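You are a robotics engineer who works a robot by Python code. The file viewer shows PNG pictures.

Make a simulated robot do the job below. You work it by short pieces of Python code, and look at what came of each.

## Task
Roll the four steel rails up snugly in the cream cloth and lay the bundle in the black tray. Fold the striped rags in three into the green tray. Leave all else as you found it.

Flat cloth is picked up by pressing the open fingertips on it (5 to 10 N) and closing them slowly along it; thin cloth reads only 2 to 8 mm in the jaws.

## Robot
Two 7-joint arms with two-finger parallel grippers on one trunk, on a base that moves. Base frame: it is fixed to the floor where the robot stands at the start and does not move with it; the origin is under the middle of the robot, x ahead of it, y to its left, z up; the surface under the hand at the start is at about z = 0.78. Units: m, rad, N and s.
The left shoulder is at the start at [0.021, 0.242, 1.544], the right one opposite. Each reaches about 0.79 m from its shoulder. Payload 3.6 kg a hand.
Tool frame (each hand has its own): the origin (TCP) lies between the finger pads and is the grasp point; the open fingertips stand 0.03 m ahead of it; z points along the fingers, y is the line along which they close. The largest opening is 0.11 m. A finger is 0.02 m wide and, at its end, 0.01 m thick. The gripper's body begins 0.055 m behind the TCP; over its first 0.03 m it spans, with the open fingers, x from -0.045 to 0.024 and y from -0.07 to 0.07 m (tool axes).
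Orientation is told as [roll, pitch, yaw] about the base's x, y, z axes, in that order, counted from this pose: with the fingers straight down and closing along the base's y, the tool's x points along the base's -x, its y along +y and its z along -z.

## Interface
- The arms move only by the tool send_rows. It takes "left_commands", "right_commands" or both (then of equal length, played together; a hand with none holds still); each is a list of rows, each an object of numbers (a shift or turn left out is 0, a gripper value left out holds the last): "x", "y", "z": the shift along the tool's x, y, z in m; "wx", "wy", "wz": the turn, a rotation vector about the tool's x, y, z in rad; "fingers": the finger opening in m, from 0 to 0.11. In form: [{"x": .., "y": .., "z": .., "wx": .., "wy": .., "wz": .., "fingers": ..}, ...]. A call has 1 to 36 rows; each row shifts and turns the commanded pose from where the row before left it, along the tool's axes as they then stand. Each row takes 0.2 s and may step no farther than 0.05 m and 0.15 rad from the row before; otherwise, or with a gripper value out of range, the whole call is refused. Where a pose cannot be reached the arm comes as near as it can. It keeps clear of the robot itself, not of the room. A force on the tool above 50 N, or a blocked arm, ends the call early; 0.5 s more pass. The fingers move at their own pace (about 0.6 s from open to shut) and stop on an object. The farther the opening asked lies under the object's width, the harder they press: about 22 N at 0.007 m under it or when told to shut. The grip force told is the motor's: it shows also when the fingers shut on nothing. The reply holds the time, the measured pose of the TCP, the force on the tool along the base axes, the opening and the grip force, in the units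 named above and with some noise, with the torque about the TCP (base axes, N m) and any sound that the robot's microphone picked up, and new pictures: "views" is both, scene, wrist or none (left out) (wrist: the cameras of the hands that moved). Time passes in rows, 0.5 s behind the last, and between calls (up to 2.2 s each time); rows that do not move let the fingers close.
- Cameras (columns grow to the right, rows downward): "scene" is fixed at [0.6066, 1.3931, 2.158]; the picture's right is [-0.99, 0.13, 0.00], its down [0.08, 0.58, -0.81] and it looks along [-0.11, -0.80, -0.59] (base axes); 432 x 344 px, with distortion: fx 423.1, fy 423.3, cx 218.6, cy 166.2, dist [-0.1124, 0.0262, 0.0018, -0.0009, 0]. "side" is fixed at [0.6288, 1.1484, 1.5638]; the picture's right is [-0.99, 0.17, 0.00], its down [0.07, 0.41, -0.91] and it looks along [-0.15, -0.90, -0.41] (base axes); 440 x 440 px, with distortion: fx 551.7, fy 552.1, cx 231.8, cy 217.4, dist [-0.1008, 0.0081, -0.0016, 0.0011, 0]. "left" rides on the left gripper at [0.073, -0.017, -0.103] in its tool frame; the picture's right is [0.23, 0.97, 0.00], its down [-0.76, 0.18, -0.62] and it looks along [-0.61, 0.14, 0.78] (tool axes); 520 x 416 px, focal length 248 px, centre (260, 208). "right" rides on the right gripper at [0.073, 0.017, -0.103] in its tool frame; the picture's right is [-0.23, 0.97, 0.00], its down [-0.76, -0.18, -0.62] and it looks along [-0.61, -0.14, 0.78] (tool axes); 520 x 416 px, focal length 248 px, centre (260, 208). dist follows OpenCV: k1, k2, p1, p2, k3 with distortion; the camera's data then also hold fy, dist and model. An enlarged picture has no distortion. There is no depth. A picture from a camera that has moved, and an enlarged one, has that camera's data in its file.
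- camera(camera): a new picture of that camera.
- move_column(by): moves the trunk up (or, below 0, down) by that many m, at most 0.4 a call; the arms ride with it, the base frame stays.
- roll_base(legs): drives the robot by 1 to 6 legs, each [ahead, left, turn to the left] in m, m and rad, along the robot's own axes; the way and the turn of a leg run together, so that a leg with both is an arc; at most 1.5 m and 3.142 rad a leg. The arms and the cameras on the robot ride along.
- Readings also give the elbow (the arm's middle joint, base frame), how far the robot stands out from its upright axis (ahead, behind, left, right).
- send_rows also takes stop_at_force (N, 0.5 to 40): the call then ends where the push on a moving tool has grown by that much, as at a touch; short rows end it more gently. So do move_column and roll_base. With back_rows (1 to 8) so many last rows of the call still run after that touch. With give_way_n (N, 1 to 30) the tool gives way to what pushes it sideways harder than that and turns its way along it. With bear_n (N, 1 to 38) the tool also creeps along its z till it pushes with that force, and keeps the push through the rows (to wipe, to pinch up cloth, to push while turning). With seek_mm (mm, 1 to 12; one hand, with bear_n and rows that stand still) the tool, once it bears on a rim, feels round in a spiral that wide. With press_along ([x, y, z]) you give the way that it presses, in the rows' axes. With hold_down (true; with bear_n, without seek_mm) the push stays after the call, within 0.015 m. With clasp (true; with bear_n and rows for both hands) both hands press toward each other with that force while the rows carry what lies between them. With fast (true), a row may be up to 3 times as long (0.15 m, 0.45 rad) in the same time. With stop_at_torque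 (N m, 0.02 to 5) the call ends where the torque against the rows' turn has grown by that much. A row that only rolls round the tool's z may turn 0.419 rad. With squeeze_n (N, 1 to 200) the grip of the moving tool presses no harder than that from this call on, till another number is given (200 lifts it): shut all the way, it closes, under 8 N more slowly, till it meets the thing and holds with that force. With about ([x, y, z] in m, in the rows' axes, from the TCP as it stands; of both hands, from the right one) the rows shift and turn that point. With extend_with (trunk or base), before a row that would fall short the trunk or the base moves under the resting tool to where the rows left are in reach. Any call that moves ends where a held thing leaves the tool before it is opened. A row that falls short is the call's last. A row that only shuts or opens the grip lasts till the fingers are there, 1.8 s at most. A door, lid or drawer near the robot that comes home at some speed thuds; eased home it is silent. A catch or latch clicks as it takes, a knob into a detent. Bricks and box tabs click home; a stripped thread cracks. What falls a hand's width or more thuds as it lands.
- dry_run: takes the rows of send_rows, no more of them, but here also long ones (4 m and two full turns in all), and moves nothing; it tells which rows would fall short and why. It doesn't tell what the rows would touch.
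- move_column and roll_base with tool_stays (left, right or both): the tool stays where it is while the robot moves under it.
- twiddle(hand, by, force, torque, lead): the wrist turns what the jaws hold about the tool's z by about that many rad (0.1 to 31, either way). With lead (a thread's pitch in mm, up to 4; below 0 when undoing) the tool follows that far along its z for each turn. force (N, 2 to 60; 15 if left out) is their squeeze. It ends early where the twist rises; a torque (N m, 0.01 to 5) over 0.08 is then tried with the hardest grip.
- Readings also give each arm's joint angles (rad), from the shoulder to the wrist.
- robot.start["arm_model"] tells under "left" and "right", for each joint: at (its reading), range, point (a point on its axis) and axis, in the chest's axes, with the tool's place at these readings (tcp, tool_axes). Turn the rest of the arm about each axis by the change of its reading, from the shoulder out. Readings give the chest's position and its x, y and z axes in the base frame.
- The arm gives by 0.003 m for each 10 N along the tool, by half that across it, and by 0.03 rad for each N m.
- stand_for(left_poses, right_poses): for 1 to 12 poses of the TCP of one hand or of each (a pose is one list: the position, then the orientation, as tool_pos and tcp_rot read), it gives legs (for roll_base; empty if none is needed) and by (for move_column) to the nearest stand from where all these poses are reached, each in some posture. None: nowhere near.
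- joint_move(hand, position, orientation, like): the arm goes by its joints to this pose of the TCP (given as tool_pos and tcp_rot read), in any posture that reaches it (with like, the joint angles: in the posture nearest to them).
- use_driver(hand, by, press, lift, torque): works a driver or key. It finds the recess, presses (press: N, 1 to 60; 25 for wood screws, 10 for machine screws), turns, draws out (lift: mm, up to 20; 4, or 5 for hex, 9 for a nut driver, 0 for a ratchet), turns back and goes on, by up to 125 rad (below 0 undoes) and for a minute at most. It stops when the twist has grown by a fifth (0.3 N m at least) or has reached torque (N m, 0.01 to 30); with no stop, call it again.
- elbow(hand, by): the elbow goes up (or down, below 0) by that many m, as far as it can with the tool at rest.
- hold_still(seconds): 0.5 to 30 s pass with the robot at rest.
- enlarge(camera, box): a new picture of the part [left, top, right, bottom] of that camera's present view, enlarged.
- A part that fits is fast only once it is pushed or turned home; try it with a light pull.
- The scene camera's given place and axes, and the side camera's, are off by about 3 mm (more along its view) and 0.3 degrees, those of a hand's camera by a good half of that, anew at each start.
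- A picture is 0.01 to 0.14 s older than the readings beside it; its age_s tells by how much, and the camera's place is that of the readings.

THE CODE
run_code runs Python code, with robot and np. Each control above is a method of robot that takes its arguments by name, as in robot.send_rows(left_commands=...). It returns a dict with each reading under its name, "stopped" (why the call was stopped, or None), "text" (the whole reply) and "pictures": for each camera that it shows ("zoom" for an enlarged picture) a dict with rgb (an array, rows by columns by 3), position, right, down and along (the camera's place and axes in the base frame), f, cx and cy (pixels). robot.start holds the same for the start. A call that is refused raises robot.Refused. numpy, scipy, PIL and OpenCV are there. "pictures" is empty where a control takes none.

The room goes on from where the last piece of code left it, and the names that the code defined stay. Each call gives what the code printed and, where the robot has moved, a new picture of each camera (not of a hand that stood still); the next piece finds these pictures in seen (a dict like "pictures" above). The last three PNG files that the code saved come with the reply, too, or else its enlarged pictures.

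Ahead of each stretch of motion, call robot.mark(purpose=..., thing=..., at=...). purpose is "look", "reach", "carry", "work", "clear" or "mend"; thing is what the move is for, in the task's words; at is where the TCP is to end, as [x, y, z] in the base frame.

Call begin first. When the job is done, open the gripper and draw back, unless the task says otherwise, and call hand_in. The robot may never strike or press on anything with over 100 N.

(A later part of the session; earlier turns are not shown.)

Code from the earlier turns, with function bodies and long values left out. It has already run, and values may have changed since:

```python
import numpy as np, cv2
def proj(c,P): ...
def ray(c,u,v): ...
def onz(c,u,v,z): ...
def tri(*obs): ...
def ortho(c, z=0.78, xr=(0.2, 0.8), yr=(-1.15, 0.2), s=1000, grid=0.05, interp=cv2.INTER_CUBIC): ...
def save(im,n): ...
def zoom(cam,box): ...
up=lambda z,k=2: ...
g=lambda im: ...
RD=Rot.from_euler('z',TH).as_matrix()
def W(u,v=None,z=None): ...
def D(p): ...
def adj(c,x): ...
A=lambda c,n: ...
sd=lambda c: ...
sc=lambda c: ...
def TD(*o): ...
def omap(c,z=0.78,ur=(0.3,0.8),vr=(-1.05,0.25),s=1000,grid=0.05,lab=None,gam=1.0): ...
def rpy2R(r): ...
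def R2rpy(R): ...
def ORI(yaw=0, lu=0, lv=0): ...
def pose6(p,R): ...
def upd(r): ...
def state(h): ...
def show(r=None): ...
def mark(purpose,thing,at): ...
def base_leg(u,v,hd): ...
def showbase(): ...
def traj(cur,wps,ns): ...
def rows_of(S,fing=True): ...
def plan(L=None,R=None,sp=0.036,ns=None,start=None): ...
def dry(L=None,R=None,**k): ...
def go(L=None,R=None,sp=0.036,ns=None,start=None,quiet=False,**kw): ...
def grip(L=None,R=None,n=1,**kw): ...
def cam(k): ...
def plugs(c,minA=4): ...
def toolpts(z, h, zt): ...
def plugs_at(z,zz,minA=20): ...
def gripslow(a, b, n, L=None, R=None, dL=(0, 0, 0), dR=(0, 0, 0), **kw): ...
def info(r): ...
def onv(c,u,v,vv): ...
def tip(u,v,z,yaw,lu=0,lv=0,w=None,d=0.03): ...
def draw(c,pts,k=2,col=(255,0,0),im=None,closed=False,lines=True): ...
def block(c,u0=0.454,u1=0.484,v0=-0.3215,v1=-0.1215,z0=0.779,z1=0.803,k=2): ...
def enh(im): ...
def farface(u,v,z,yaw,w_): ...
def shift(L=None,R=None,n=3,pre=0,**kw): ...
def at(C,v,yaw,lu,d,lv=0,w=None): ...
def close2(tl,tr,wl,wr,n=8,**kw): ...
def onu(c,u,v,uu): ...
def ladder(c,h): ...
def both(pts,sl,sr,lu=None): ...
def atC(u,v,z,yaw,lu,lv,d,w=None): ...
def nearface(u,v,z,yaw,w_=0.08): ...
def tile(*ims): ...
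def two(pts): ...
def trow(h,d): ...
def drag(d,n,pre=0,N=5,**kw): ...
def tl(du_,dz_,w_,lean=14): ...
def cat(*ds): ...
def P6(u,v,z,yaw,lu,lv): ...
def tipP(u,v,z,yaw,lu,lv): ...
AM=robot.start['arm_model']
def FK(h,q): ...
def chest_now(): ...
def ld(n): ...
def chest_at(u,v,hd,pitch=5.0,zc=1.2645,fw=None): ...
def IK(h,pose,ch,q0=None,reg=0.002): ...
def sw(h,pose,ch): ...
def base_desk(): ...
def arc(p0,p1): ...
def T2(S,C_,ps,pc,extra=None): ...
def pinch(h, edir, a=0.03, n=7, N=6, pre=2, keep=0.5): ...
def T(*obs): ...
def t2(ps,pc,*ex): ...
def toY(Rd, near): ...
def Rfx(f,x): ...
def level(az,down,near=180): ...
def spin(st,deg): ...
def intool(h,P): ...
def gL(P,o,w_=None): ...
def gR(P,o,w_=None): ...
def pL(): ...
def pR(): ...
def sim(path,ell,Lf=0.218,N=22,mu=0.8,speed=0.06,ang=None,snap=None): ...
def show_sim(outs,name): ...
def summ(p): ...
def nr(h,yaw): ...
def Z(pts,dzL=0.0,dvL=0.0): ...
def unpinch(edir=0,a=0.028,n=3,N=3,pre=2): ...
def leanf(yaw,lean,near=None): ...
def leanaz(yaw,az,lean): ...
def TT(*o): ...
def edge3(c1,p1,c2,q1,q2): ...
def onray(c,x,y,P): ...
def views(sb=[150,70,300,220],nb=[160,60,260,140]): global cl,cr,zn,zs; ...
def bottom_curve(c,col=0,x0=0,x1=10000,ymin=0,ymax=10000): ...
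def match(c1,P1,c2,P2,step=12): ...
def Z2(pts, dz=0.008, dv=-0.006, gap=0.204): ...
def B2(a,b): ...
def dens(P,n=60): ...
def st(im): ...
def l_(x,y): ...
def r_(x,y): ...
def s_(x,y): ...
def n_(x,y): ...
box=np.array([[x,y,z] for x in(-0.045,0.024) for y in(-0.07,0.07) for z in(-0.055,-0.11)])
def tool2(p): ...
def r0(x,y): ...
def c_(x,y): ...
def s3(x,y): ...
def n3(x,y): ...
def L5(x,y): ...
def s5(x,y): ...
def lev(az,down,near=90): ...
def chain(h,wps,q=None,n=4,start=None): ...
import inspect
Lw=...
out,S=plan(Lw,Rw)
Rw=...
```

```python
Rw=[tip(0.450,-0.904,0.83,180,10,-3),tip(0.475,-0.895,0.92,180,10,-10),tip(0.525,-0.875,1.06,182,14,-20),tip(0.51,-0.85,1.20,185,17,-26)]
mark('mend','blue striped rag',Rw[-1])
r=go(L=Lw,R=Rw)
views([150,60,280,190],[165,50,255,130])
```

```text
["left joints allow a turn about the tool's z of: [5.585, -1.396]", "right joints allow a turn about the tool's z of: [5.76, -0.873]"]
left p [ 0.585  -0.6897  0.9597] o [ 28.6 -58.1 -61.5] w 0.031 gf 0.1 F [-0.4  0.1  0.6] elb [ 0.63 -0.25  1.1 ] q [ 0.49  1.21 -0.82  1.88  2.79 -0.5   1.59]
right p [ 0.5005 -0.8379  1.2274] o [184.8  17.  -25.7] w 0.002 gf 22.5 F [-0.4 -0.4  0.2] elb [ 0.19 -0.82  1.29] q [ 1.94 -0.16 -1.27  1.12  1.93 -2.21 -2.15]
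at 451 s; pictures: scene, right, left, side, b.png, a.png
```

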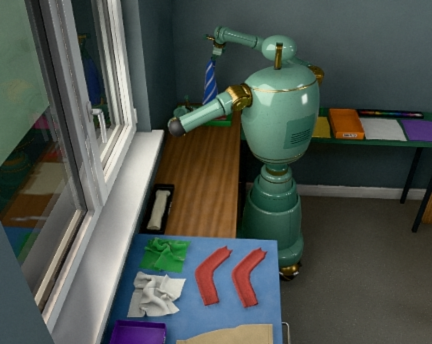

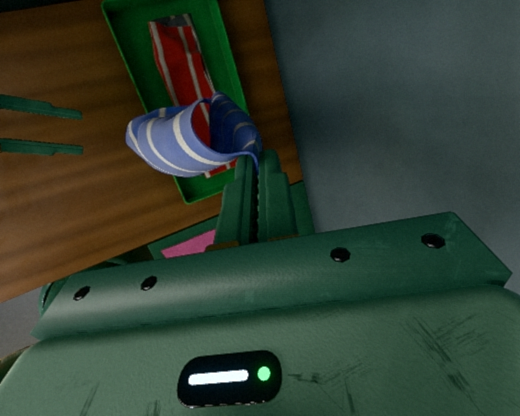

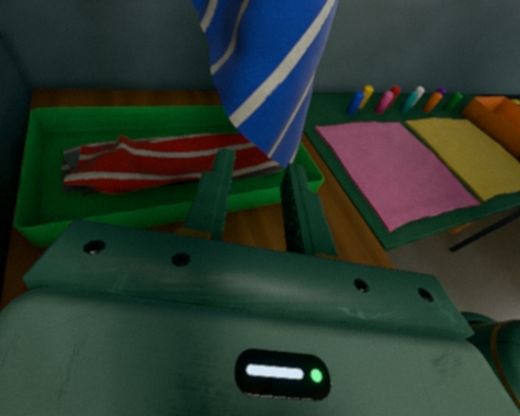

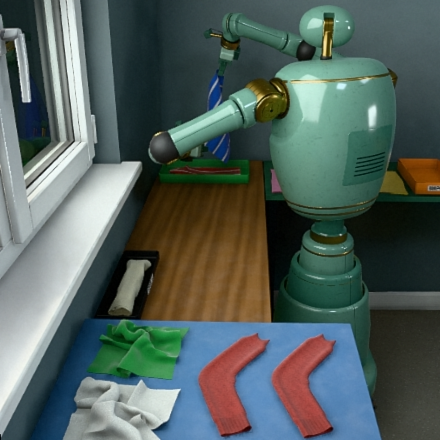

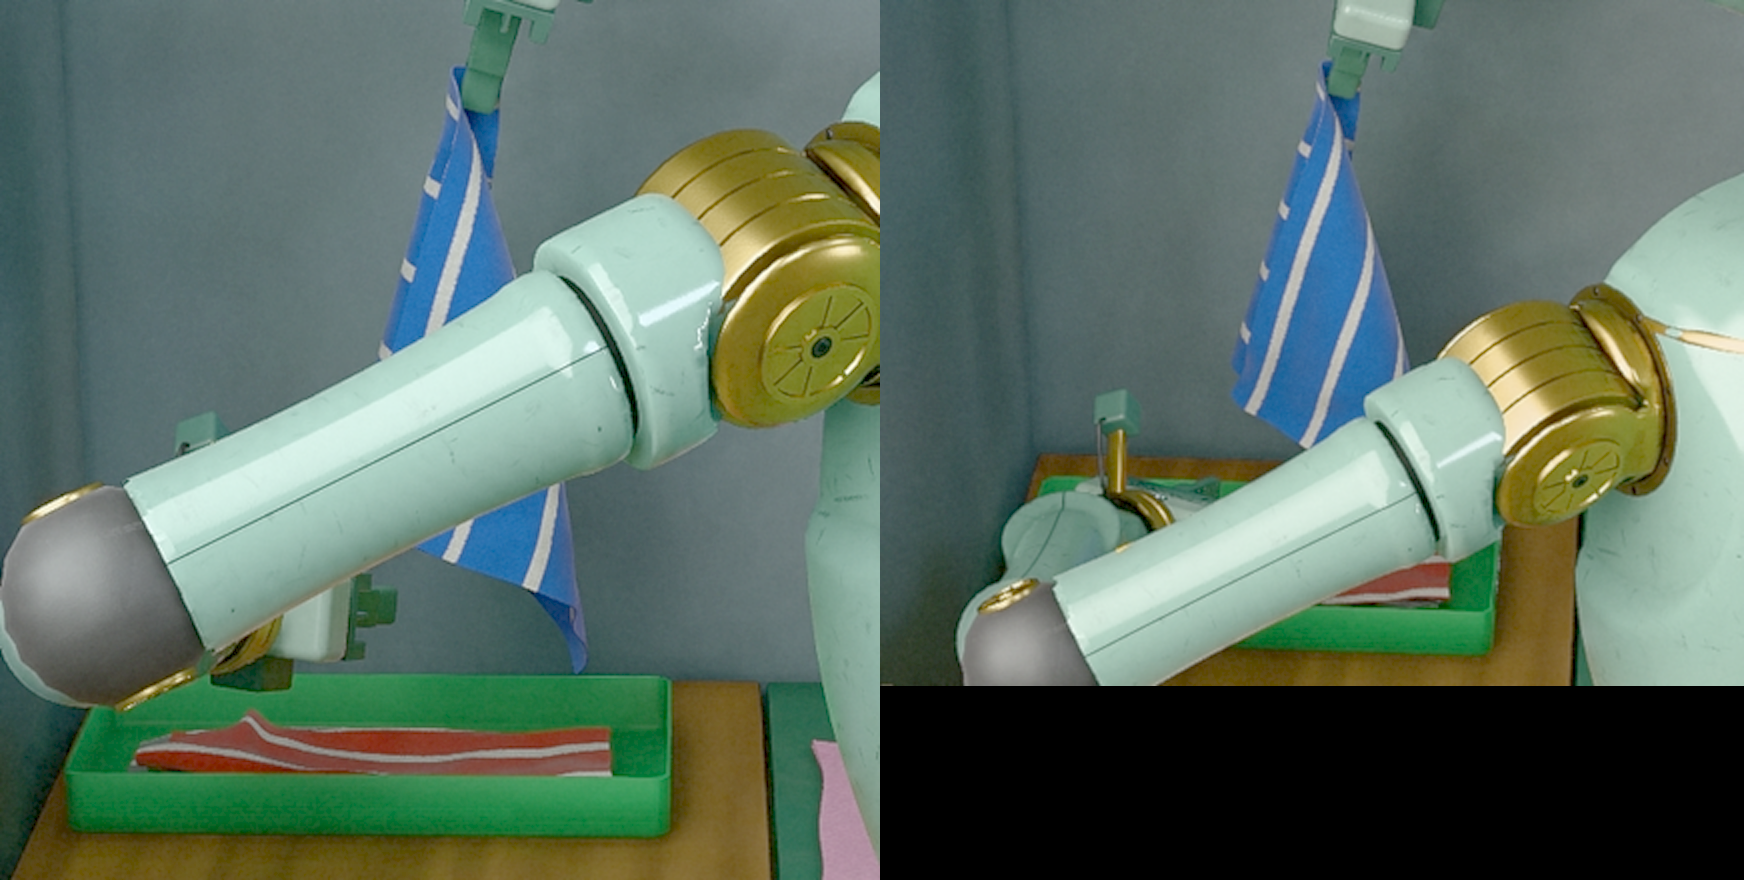

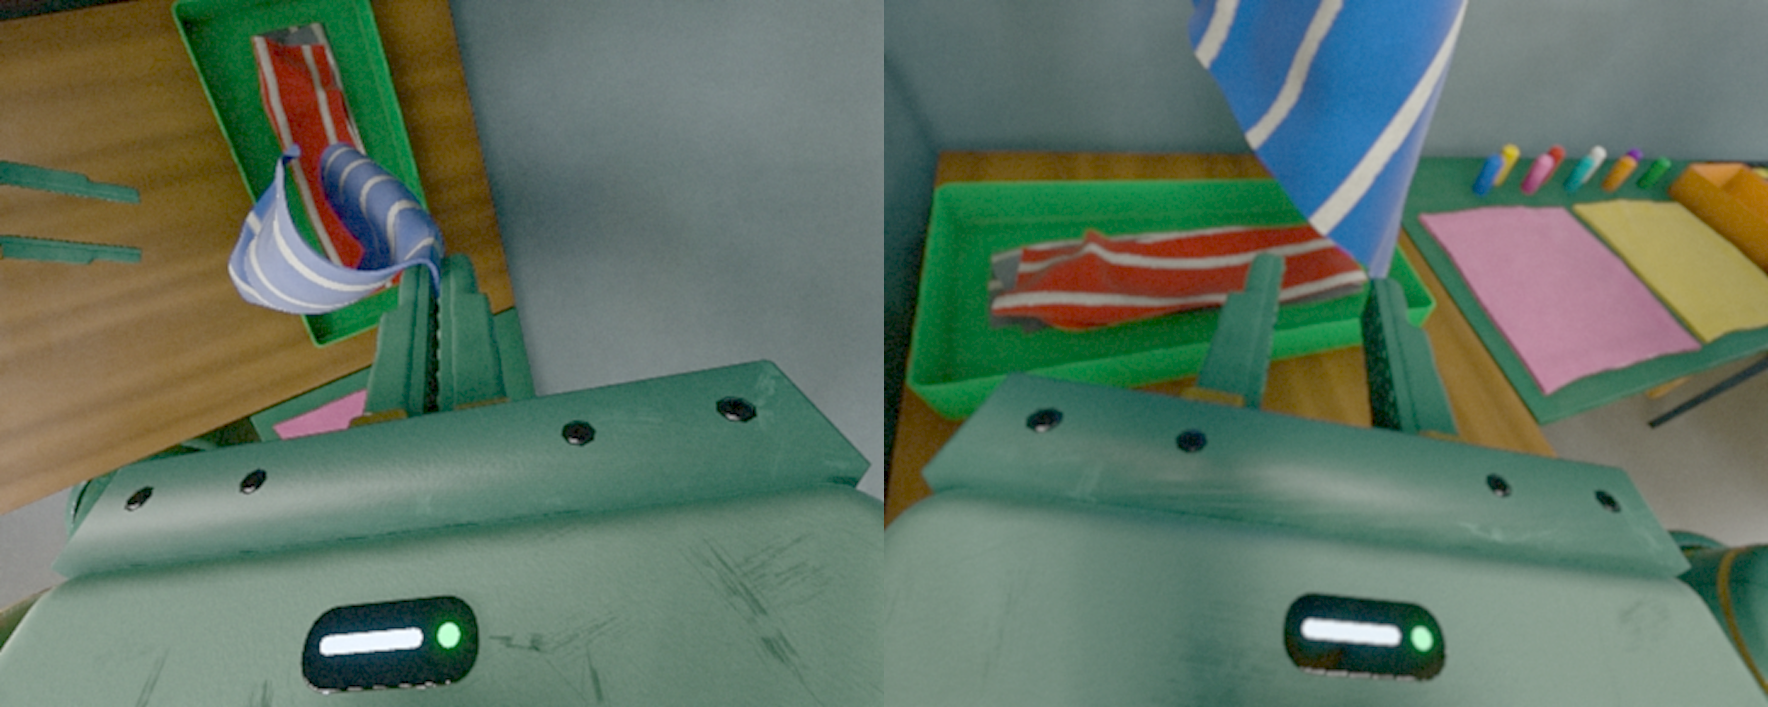

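```python
zs=zoom('side',[185,62,255,165]); zn=zoom('scene',[190,52,235,110]); zr=zoom('right',[110,60,290,204]); zl=zoom('left',[130,0,350,176]); cr=cam('right'); cl=cam('left')
save(tile(g(up(zs,2)),g(up(zn,2))),'b.png'); save(tile(g(up(zr,1.7)),g(up(zl,1.7))),'a.png')
print(zs['rgb'].shape, zn['rgb'].shape, zr['rgb'].shape, zl['rgb'].shape)
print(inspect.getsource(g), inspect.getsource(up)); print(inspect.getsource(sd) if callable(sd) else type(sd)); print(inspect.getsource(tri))
```

```text
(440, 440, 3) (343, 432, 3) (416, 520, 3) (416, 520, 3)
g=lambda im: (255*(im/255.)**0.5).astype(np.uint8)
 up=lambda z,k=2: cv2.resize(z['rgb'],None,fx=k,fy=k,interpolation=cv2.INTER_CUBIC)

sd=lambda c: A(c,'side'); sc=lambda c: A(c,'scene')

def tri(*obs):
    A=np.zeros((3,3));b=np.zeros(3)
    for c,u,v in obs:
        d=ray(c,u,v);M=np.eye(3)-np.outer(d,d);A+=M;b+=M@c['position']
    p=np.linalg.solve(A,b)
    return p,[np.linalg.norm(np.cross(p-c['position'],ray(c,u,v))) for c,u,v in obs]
at 455 s; pictures: b.png, a.png
```

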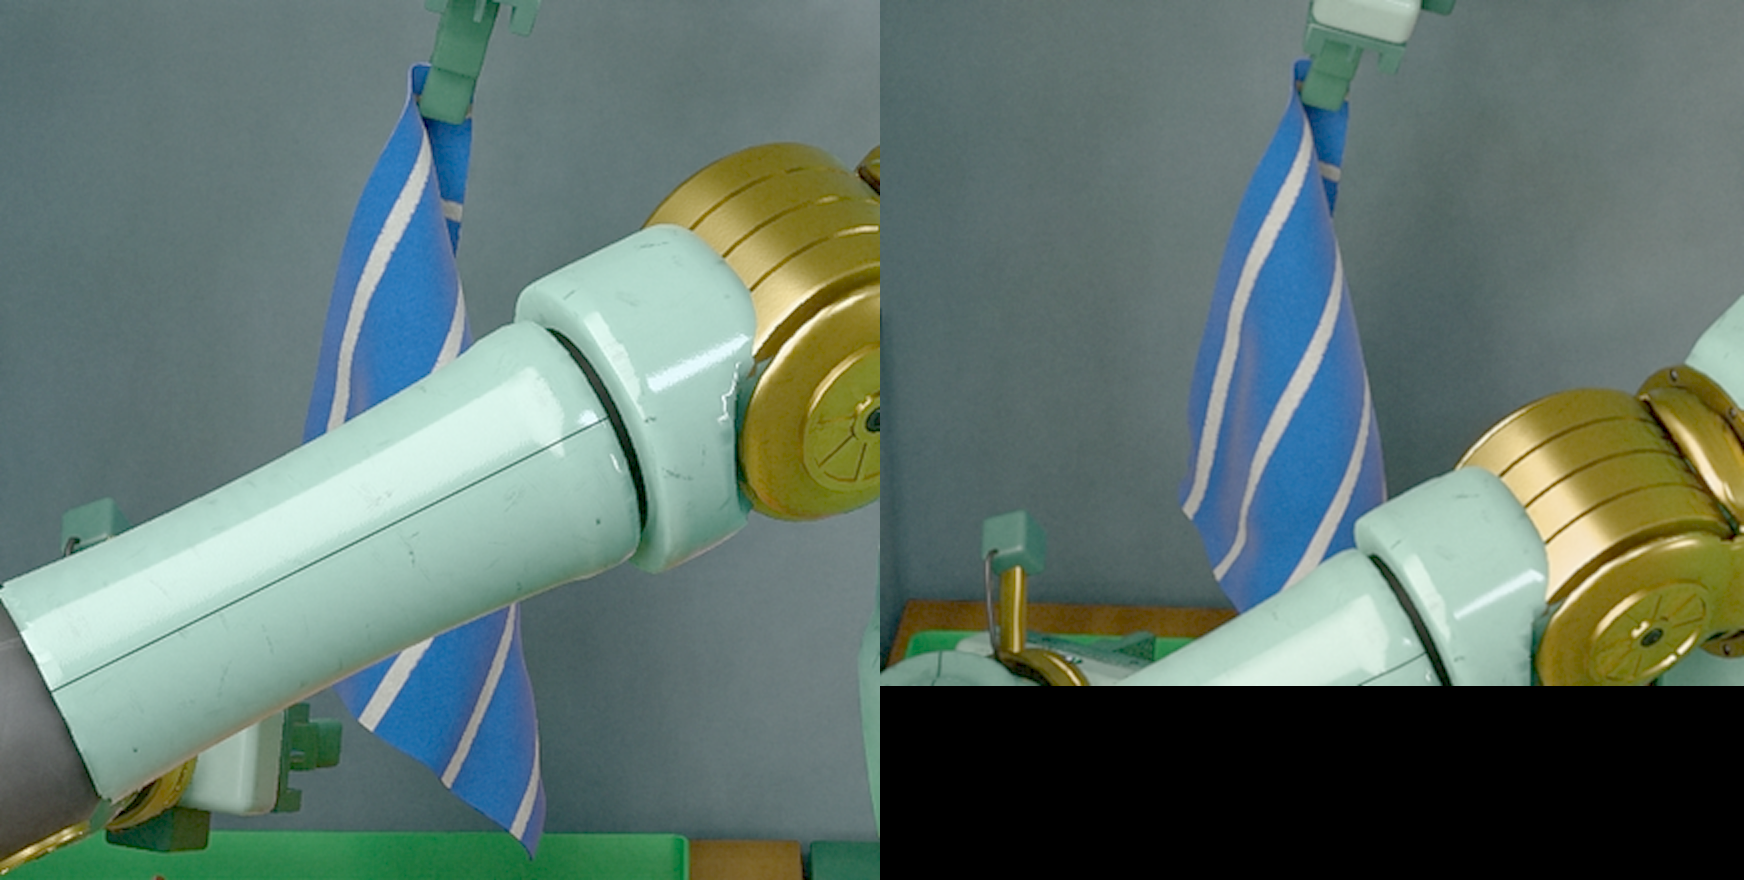

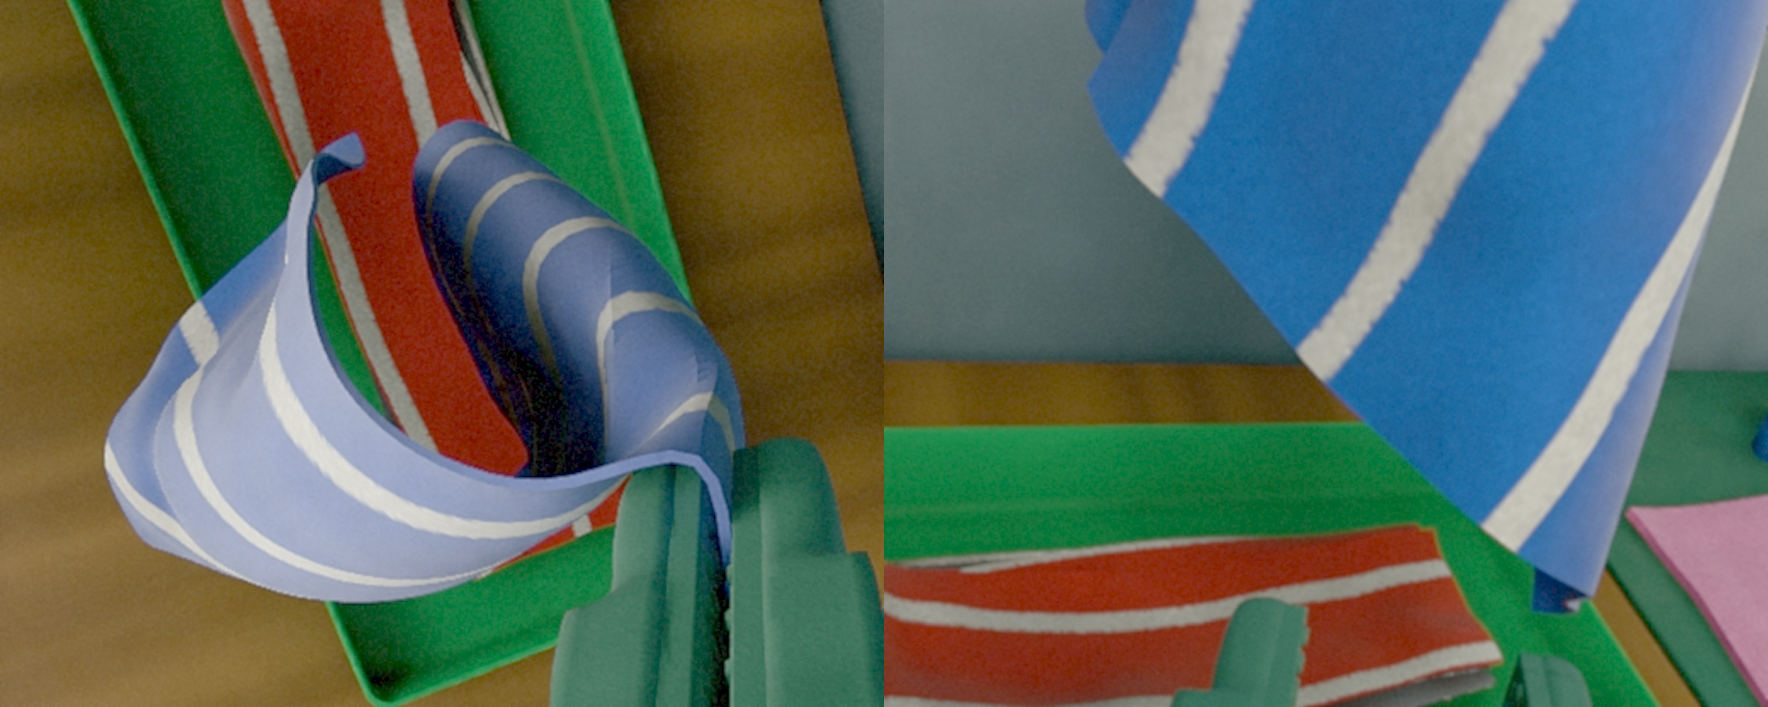

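```python
k=1.7
print('s3',TT((zl,(1315-884)/k,368/k),(zr,110/k,462/k),(sd(zs),368/2,724/2)))
print('s2?',TT((zl,(1145-884)/k,178/k),(zr,193/k,310/k),(sc(zn),(1218-880)/2,577/2)))
print('s2b',TT((zl,(1315-884)/k,368/k),(zr,193/k,310/k),(sc(zn),(1218-880)/2,577/2)))
print('s1',TT((zl,(1145-884)/k,178/k),(sc(zn),(1190-880)/2,512/2)))
print('s1b',TT((zl,(1145-884)/k,178/k),(zr,308/k,180/k)))
print('C',TT((zl,(1088-884)/k,88/k),(zr,360/k,150/k)))
zr2=zoom('right',[150,70,210,118]); zl2=zoom('left',[150,0,230,64]); zn2=zoom('scene',[198,72,220,98])
save(tile(g(up(zr2,1.7)),g(up(zl2,1.7))),'a.png'); save(tile(g(up(zn2,2)),g(up(cl,1.7))),'b.png')
```

```text
s3 (array([ 0.5439, -0.7728,  0.9516]), array([25.4, 19. , 10.5]))
s2? (array([ 0.5699, -0.8035,  0.9672]), array([23.6, 11.6, 13.7]))
s2b (array([ 0.5603, -0.7983,  0.9549]), array([3. , 0.7, 2.9]))
s1 (array([ 0.5806, -0.8542,  0.9631]), array([3.1, 3.1]))
s1b (array([ 0.5827, -0.8398,  0.9657]), array([0.3, 0.3]))
C (array([ 0.5879, -0.8552,  0.9739]), array([2.6, 2.6]))
at 456 s; pictures: a.png, b.png
```

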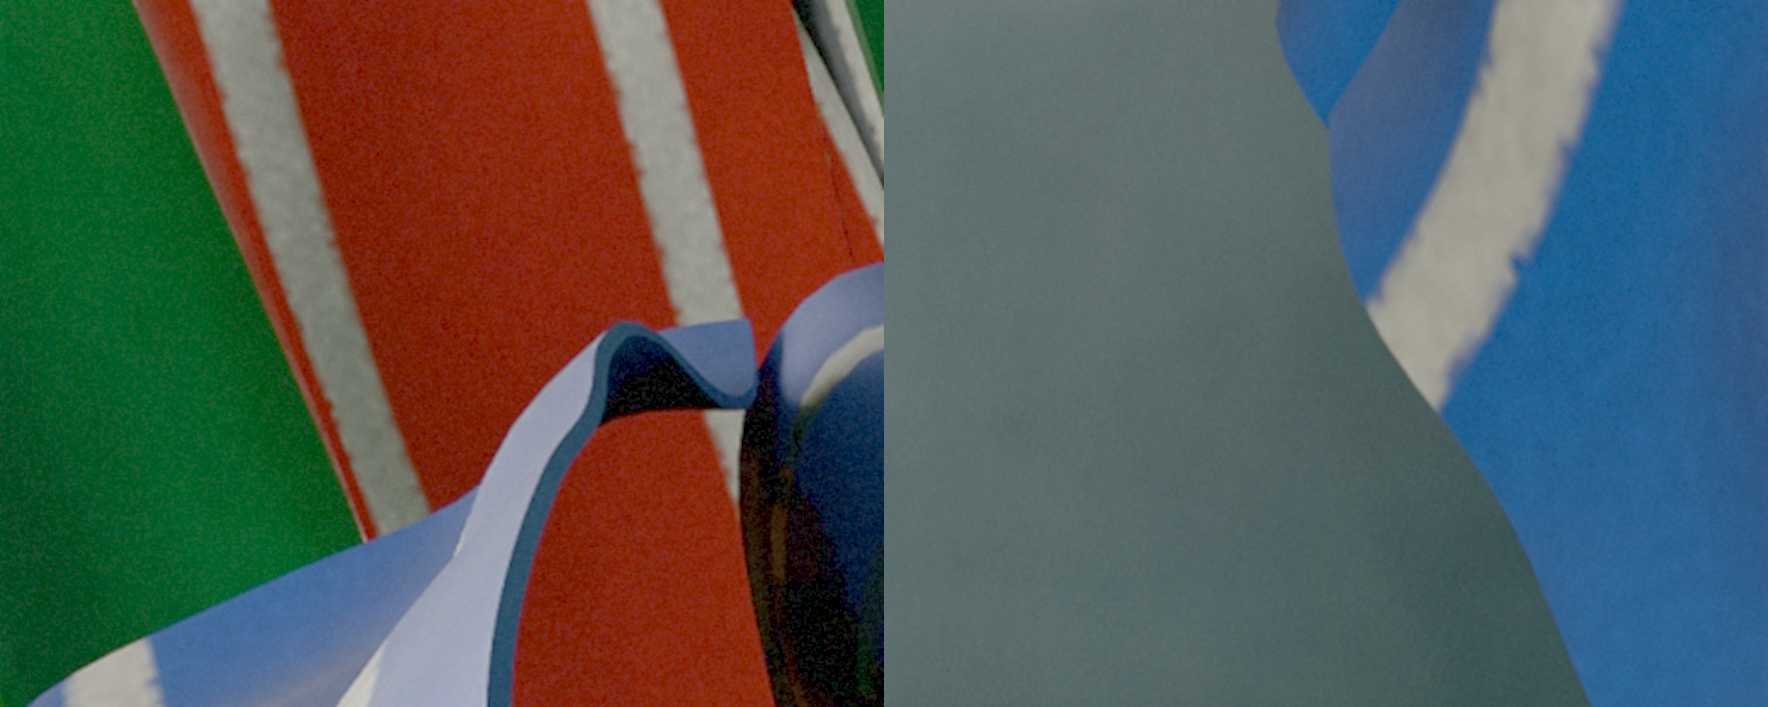

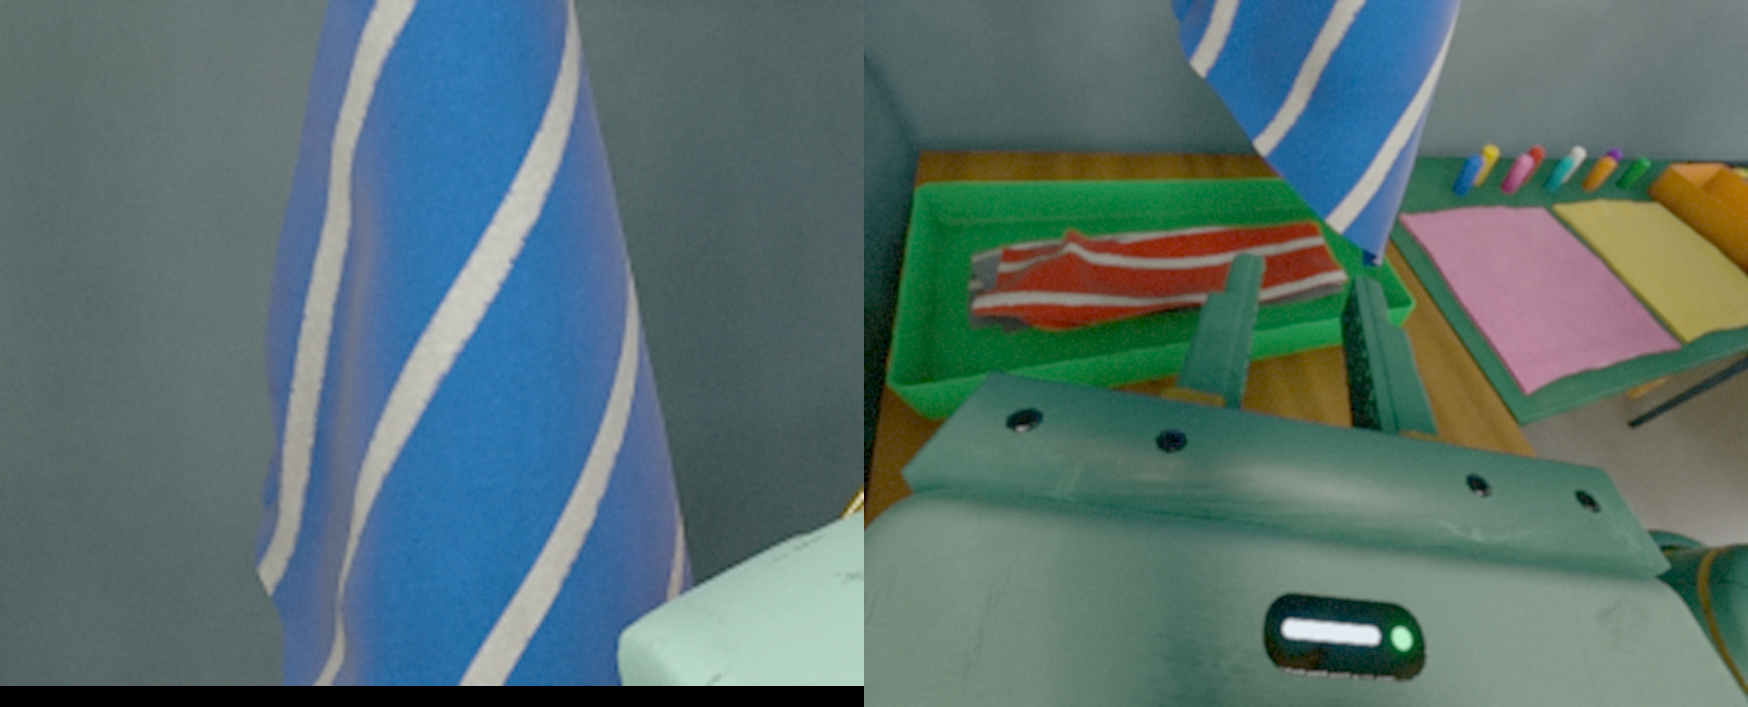

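```python
ch=chest_now(); print(ch[0]); print(np.round(AM['right']['range'],2)); print(np.round(AM['left']['range'],2))
for pos in [(0.50,-0.86),(0.47,-0.92),(0.50,-0.96),(0.44,-0.96),(0.55,-0.92)]:
    for yaw,az,lean in [(215,-110,40),(230,-110,40),(230,-95,45),(240,-120,40),(240,-100,45),(250,-100,45)]:
        o=leanaz(yaw,az,lean); w=tip(*pos,1.19,*o)
        q,e,P=IK('right',w,ch)
        print(pos,(yaw,az,lean),np.round(o,0),'e',round(e,4),np.round(q,2),'elb',np.round(P[3],2),'wr',np.round(P[5],2))
```

```text
[ 0.1478 -0.4744  1.214 ]
[[-1.15  2.97]
 [-0.4   2.57]
 [-2.57  2.57]
 [ 0.03  2.51]
 [-2.86  2.86]
 [-2.86  2.86]
 [-3.    3.  ]]
[[-1.15  2.97]
 [-0.4   2.57]
 [-2.57  2.57]
 [ 0.03  2.51]
 [-2.86  2.86]
 [-2.86  2.86]
 [-3.    3.  ]]
(0.5, -0.86) (215, -110, 40) [210. -16. -37.] e 0.029 [ 2.05 -0.39 -1.57  0.77  2.22 -2.51 -2.76] elb [ 0.23 -0.76  1.31] wr [ 0.51 -0.73  1.36]
(0.5, -0.86) (230, -110, 40) [225. -16. -37.] e 0.0291 [ 2.03 -0.39 -1.54  0.77  2.22 -2.55 -2.99] elb [ 0.23 -0.76  1.3 ] wr [ 0.51 -0.73  1.36]
(0.5, -0.86) (230, -95, 45) [228.  -5. -45.] e 0.0044 [ 2.03 -0.39 -1.56  0.85  2.05 -2.44 -2.97] elb [ 0.23 -0.76  1.3 ] wr [ 0.51 -0.71  1.35]
(0.5, -0.86) (240, -120, 40) [233. -23. -34.] e 0.046 [ 1.98 -0.39 -1.43  0.76  2.34 -2.81 -2.99] elb [ 0.23 -0.76  1.29] wr [ 0.51 -0.73  1.36]
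(0.5, -0.86) (240, -100, 45) [236. -10. -44.] e 0.0154 [ 1.93 -0.39 -1.4   0.87  2.06 -2.71 -2.99] elb [ 0.23 -0.77  1.28] wr [ 0.51 -0.71  1.34]
(0.5, -0.86) (250, -100, 45) [246. -10. -44.] e 0.0206 [ 1.91 -0.39 -1.37  0.9   2.15 -2.85 -2.99] elb [ 0.23 -0.77  1.28] wr [ 0.5  -0.7   1.34]
(0.47, -0.92) (215, -110, 40) [210. -16. -37.] e 0.0064 [ 2.01 -0.39 -1.56  0.58  2.1  -2.49 -2.96] elb [ 0.23 -0.76  1.3 ] wr [ 0.51 -0.79  1.36]
(0.47, -0.92) (230, -110, 40) [225. -16. -37.] e 0.0094 [ 1.86 -0.39 -1.17  0.64  1.92 -2.84 -2.99] elb [ 0.23 -0.77  1.27] wr [ 0.51 -0.78  1.36]
(0.47, -0.92) (230, -95, 45) [228.  -5. -45.] e 0.0 [ 1.9  -0.24 -1.38  0.96  1.91 -2.6  -2.96] elb [ 0.21 -0.81  1.28] wr [ 0.48 -0.76  1.35]
(0.47, -0.92) (240, -120, 40) [233. -23. -34.] e 0.0354 [ 1.96 -0.35 -1.45  0.7   2.31 -2.85 -2.99] elb [ 0.22 -0.78  1.29] wr [ 0.5  -0.78  1.35]
(0.47, -0.92) (240, -100, 45) [236. -10. -44.] e 0.0067 [ 1.84 -0.29 -1.26  0.9   1.97 -2.85 -2.99] elb [ 0.22 -0.8   1.26] wr [ 0.49 -0.76  1.34]
(0.47, -0.92) (250, -100, 45) [246. -10. -44.] e 0.0249 [ 1.89 -0.23 -1.39  1.03  2.14 -2.85 -2.99] elb [ 0.2  -0.81  1.28] wr [ 0.48 -0.75  1.34]
(0.5, -0.96) (215, -110, 40) [210. -16. -37.] e 0.039 [ 1.84 -0.39 -1.11  0.59  1.57 -2.57 -2.99] elb [ 0.23 -0.77  1.26] wr [ 0.51 -0.8   1.35]
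(0.5, -0.96) (230, -110, 40) [225. -16. -37.] e 0.0497 [ 1.78 -0.36 -1.02  0.71  1.71 -2.85 -2.99] elb [ 0.23 -0.78  1.25] wr [ 0.5  -0.8   1.35]
(0.5, -0.96) (230, -95, 45) [228.  -5. -45.] e 0.0354 [ 1.72 -0.3  -1.06  0.9   1.57 -2.75 -2.99] elb [ 0.22 -0.8   1.23] wr [ 0.49 -0.78  1.34]
(0.5, -0.96) (240, -120, 40) [233. -23. -34.] e 0.0732 [ 1.87 -0.32 -1.3   0.73  2.07 -2.85 -2.99] elb [ 0.22 -0.79  1.27] wr [ 0.5  -0.79  1.34]
(0.5, -0.96) (240, -100, 45) [236. -10. -44.] e 0.0489 [ 1.77 -0.28 -1.17  0.9   1.8  -2.85 -2.99] elb [ 0.22 -0.8   1.25] wr [ 0.49 -0.78  1.34]
(0.5, -0.96) (250, -100, 45) [246. -10. -44.] e 0.0642 [ 1.83 -0.24 -1.31  0.99  1.98 -2.85 -2.99] elb [ 0.21 -0.81  1.26] wr [ 0.48 -0.77  1.33]
(0.44, -0.96) (215, -110, 40) [210. -16. -37.] e 0.0001 [ 1.92 -0.27 -1.35  0.68  1.97 -2.67 -2.89] elb [ 0.21 -0.8   1.28] wr [ 0.49 -0.83  1.36]
(0.44, -0.96) (230, -110, 40) [225. -16. -37.] e 0.0043 [ 1.86 -0.26 -1.22  0.74  1.99 -2.85 -2.99] elb [ 0.21 -0.81  1.27] wr [ 0.48 -0.82  1.36]
(0.44, -0.96) (230, -95, 45) [228.  -5. -45.] e 0.0 [ 1.88 -0.09 -1.37  1.09  1.9  -2.6  -2.98] elb [ 0.18 -0.84  1.27] wr [ 0.45 -0.8   1.35]
(0.44, -0.96) (240, -120, 40) [233. -23. -34.] e 0.0332 [ 1.95 -0.21 -1.48  0.82  2.33 -2.85 -2.99] elb [ 0.2  -0.81  1.29] wr [ 0.48 -0.82  1.35]
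(0.44, -0.96) (240, -100, 45) [236. -10. -44.] e 0.0076 [ 1.83 -0.14 -1.29  1.04  2.01 -2.85 -2.99] elb [ 0.19 -0.83  1.26] wr [ 0.46 -0.8   1.34]
(0.44, -0.96) (250, -100, 45) [246. -10. -44.] e 0.0277 [ 1.88 -0.1  -1.4   1.15  2.15 -2.85 -2.99] elb [ 0.18 -0.84  1.27] wr [ 0.45 -0.79  1.34]
(0.55, -0.92) (215, -110, 40) [210. -16. -37.] e 0.0665 [ 1.93 -0.39 -1.41  0.66  1.77 -2.33 -2.99] elb [ 0.23 -0.77  1.28] wr [ 0.51 -0.77  1.35]
(0.55, -0.92) (230, -110, 40) [225. -16. -37.] e 0.0769 [ 1.82 -0.39 -1.16  0.76  1.75 -2.69 -2.99] elb [ 0.23 -0.77  1.26] wr [ 0.51 -0.76  1.35]
(0.55, -0.92) (230, -95, 45) [228.  -5. -45.] e 0.0563 [ 1.82 -0.39 -1.24  0.81  1.59 -2.53 -2.99] elb [ 0.23 -0.77  1.26] wr [ 0.51 -0.74  1.33]
(0.55, -0.92) (240, -120, 40) [233. -23. -34.] e 0.0959 [ 1.84 -0.39 -1.2   0.74  1.98 -2.85 -2.99] elb [ 0.23 -0.77  1.26] wr [ 0.51 -0.76  1.35]
(0.55, -0.92) (240, -100, 45) [236. -10. -44.] e 0.0709 [ 1.75 -0.39 -1.11  0.87  1.72 -2.85 -2.99] elb [ 0.23 -0.78  1.24] wr [ 0.5  -0.74  1.34]
(0.55, -0.92) (250, -100, 45) [246. -10. -44.] e 0.0821 [ 1.8  -0.38 -1.24  0.88  1.88 -2.85 -2.99] elb [ 0.23 -0.78  1.25] wr [ 0.51 -0.72  1.33]
at 456 s; pictures: none, as the robot has not moved
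```

```python
w1=tip(0.455,-0.905,1.20,*leanaz(224,-97,45)); print(np.round(w1[:6],3))
chain('right',[w1],n=6); dry(R=[w1],ns=[9])
```

```text
[  0.458  -0.884   1.221 221.149  -6.948 -44.575]
[  0.46  -0.88   1.22 221.15  -6.95 -44.57] err 0.0 q [ 1.97 -0.21 -1.46  1.05  2.13 -2.68 -2.71] elb [ 0.2  -0.81  1.3 ] wr [ 0.47 -0.75  1.36]
10 rows: every row is in reach
at 456 s; pictures: scene, side
```

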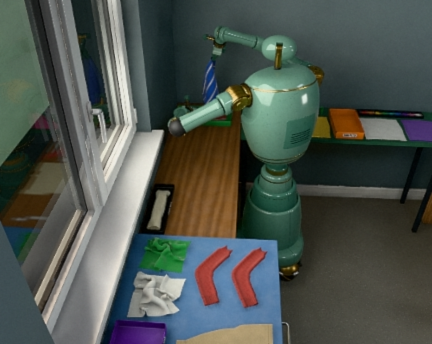

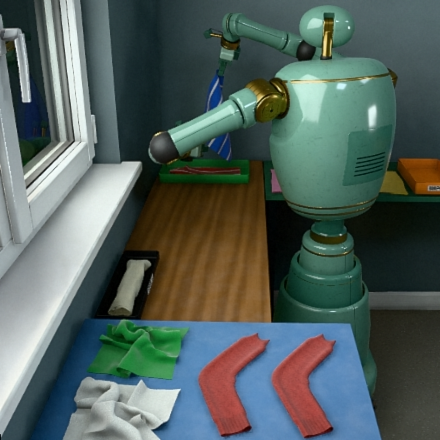

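```python
w1=tip(0.455,-0.905,1.20,*leanaz(228,-97,45))
mark('mend','blue striped rag',w1)
r=go(R=[w1],ns=[11])
```

```text
["right joints allow a turn about the tool's z of: [6.283, -0.349]"]
left p [ 0.5853 -0.6894  0.96  ] o [ 28.8 -57.7 -61.3] w 0.031 gf 0.0 F [-0.4  0.2  0.8] elb [ 0.63 -0.25  1.1 ] q [ 0.5   1.22 -0.82  1.88  2.79 -0.5   1.59]
right p [ 0.4578 -0.8845  1.2203] o [225.3  -6.7 -44.6] w 0.002 gf 22.0 F [ 0.1  1.4 -1.2] elb [ 0.2  -0.81  1.3 ] q [ 1.96 -0.21 -1.44  1.05  2.13 -2.7  -2.77]
at 458 s; pictures: scene, right, side
```

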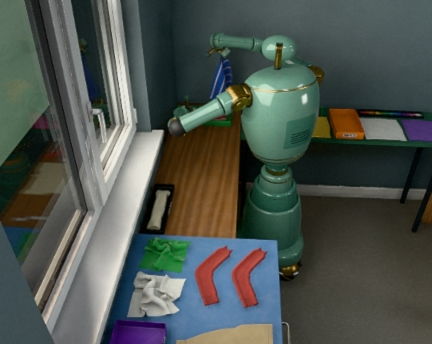

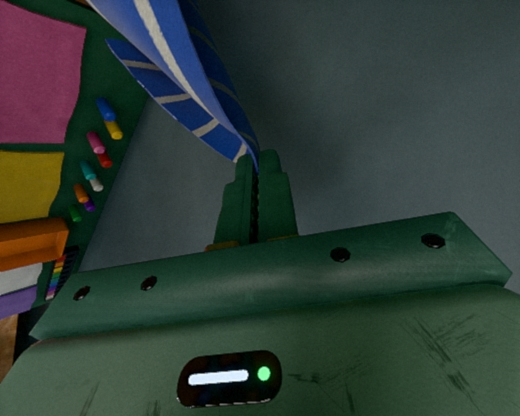

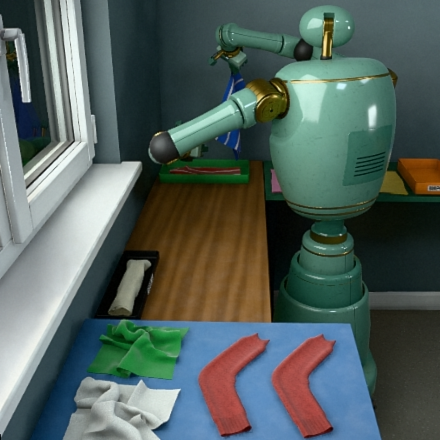

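```python
zs=zoom('side',[175,62,275,165]); zn=zoom('scene',[185,52,250,110]); cr=cam('right'); cl=cam('left')
save(tile(g(up(zs,2)),g(up(zn,2))),'b.png'); save(tile(g(up(cr,1.7)),g(up(cl,1.7))),'a.png')
```

```text
at 462 s; pictures: b.png, a.png
```

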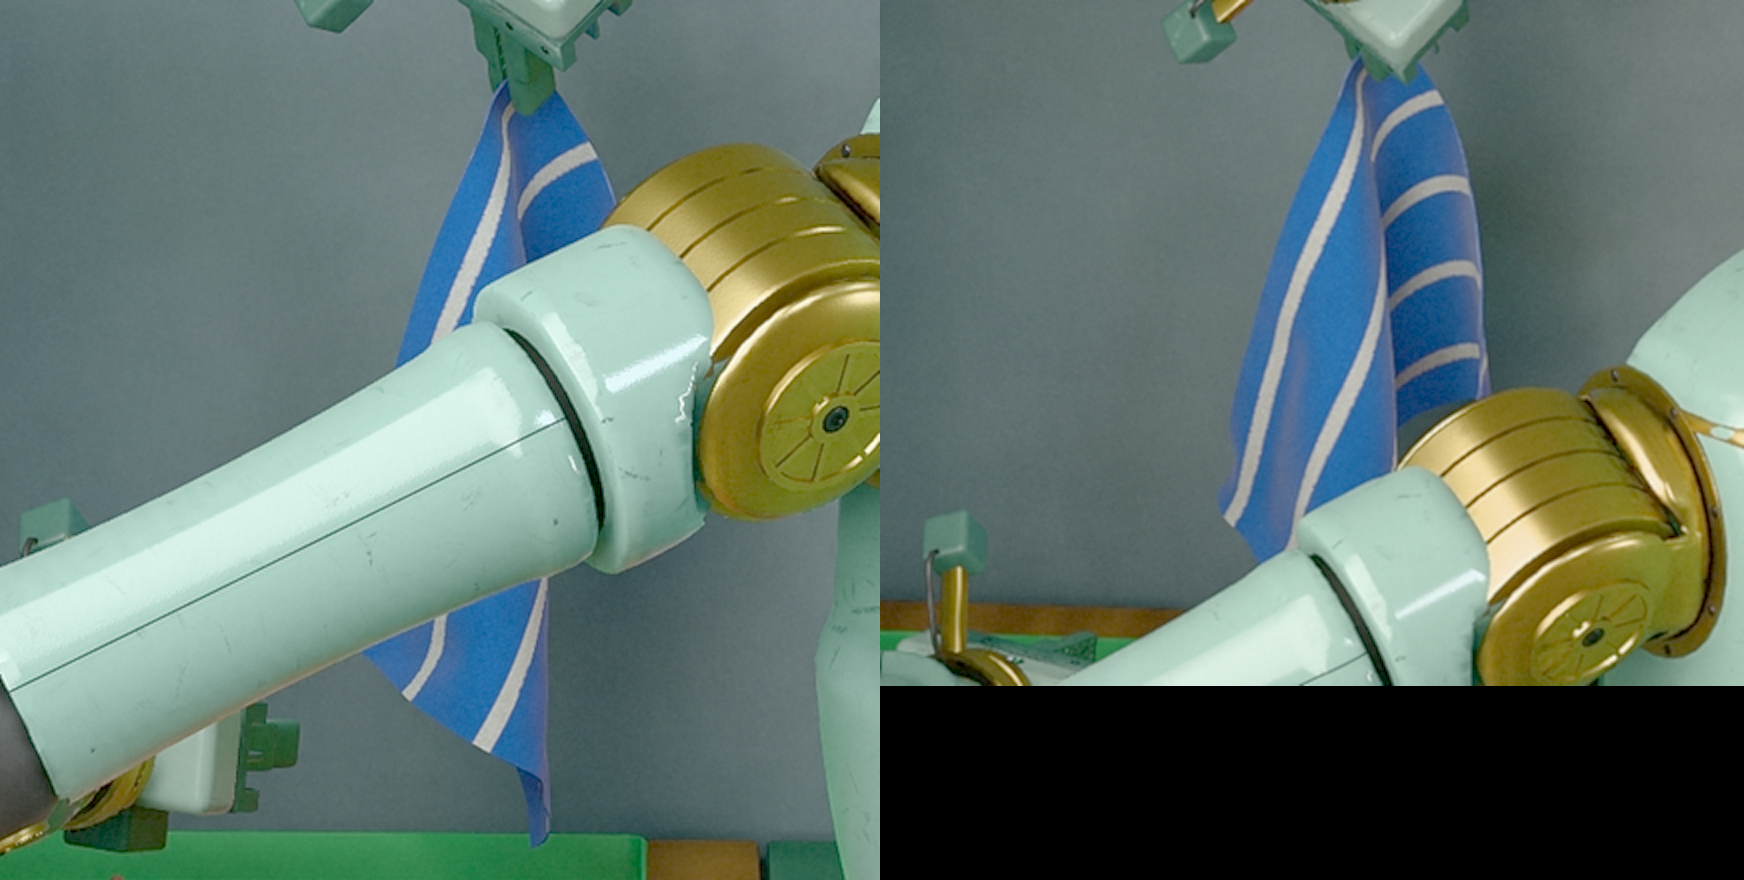

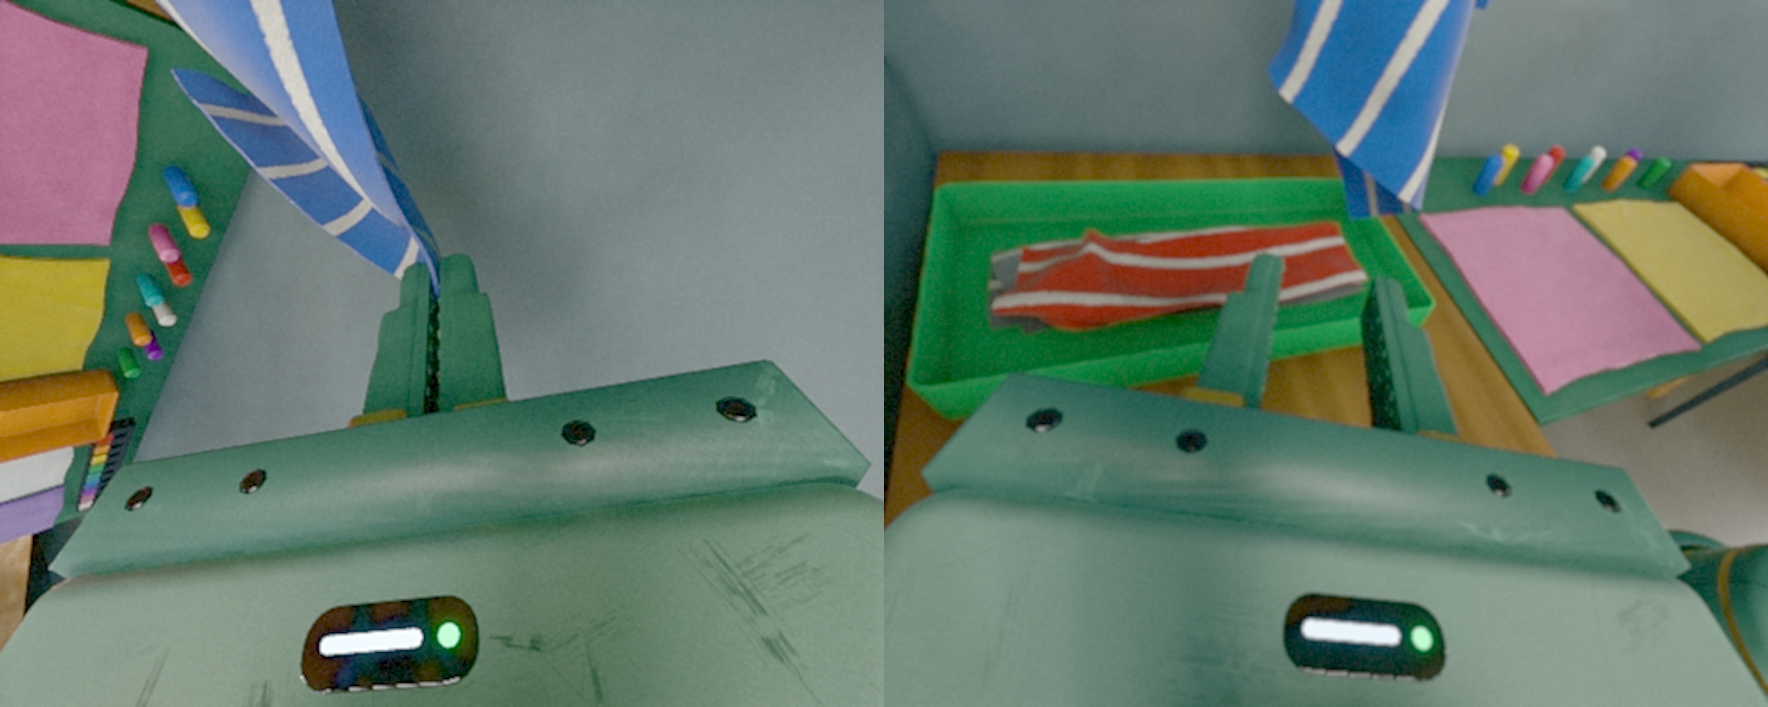

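```python
print('C',TT((cl,(1268-884)/k,70/k),(sc(zn),(1220-880)/2,495/2)))
print('s1',TT((cl,(1286-884)/k,98/k),(sc(zn),(1230-880)/2,521/2)))
print('s2',TT((cl,(1343-884)/k,152/k),(sd(zs),410/2,696/2)))
print('s3',TT((cl,(1405-884)/k,198/k),(sd(zs),484/2,746/2)))
zn=zoom('scene',[198,62,238,100]); zl=zoom('left',[200,0,370,136]); cr=cam('right')
save(tile(g(up(zn,2)),g(up(zl,1.7))),'b.png')
```

```text
C (array([ 0.5378, -0.9023,  0.9492]), array([4.3, 4.3]))
s1 (array([ 0.5312, -0.8829,  0.9432]), array([4.8, 4.8]))
s2 (array([ 0.506 , -0.8394,  0.9324]), array([3.2, 3.2]))
s3 (array([ 0.4702, -0.8123,  0.9176]), array([2.4, 2.4]))
at 465 s; pictures: b.png
```

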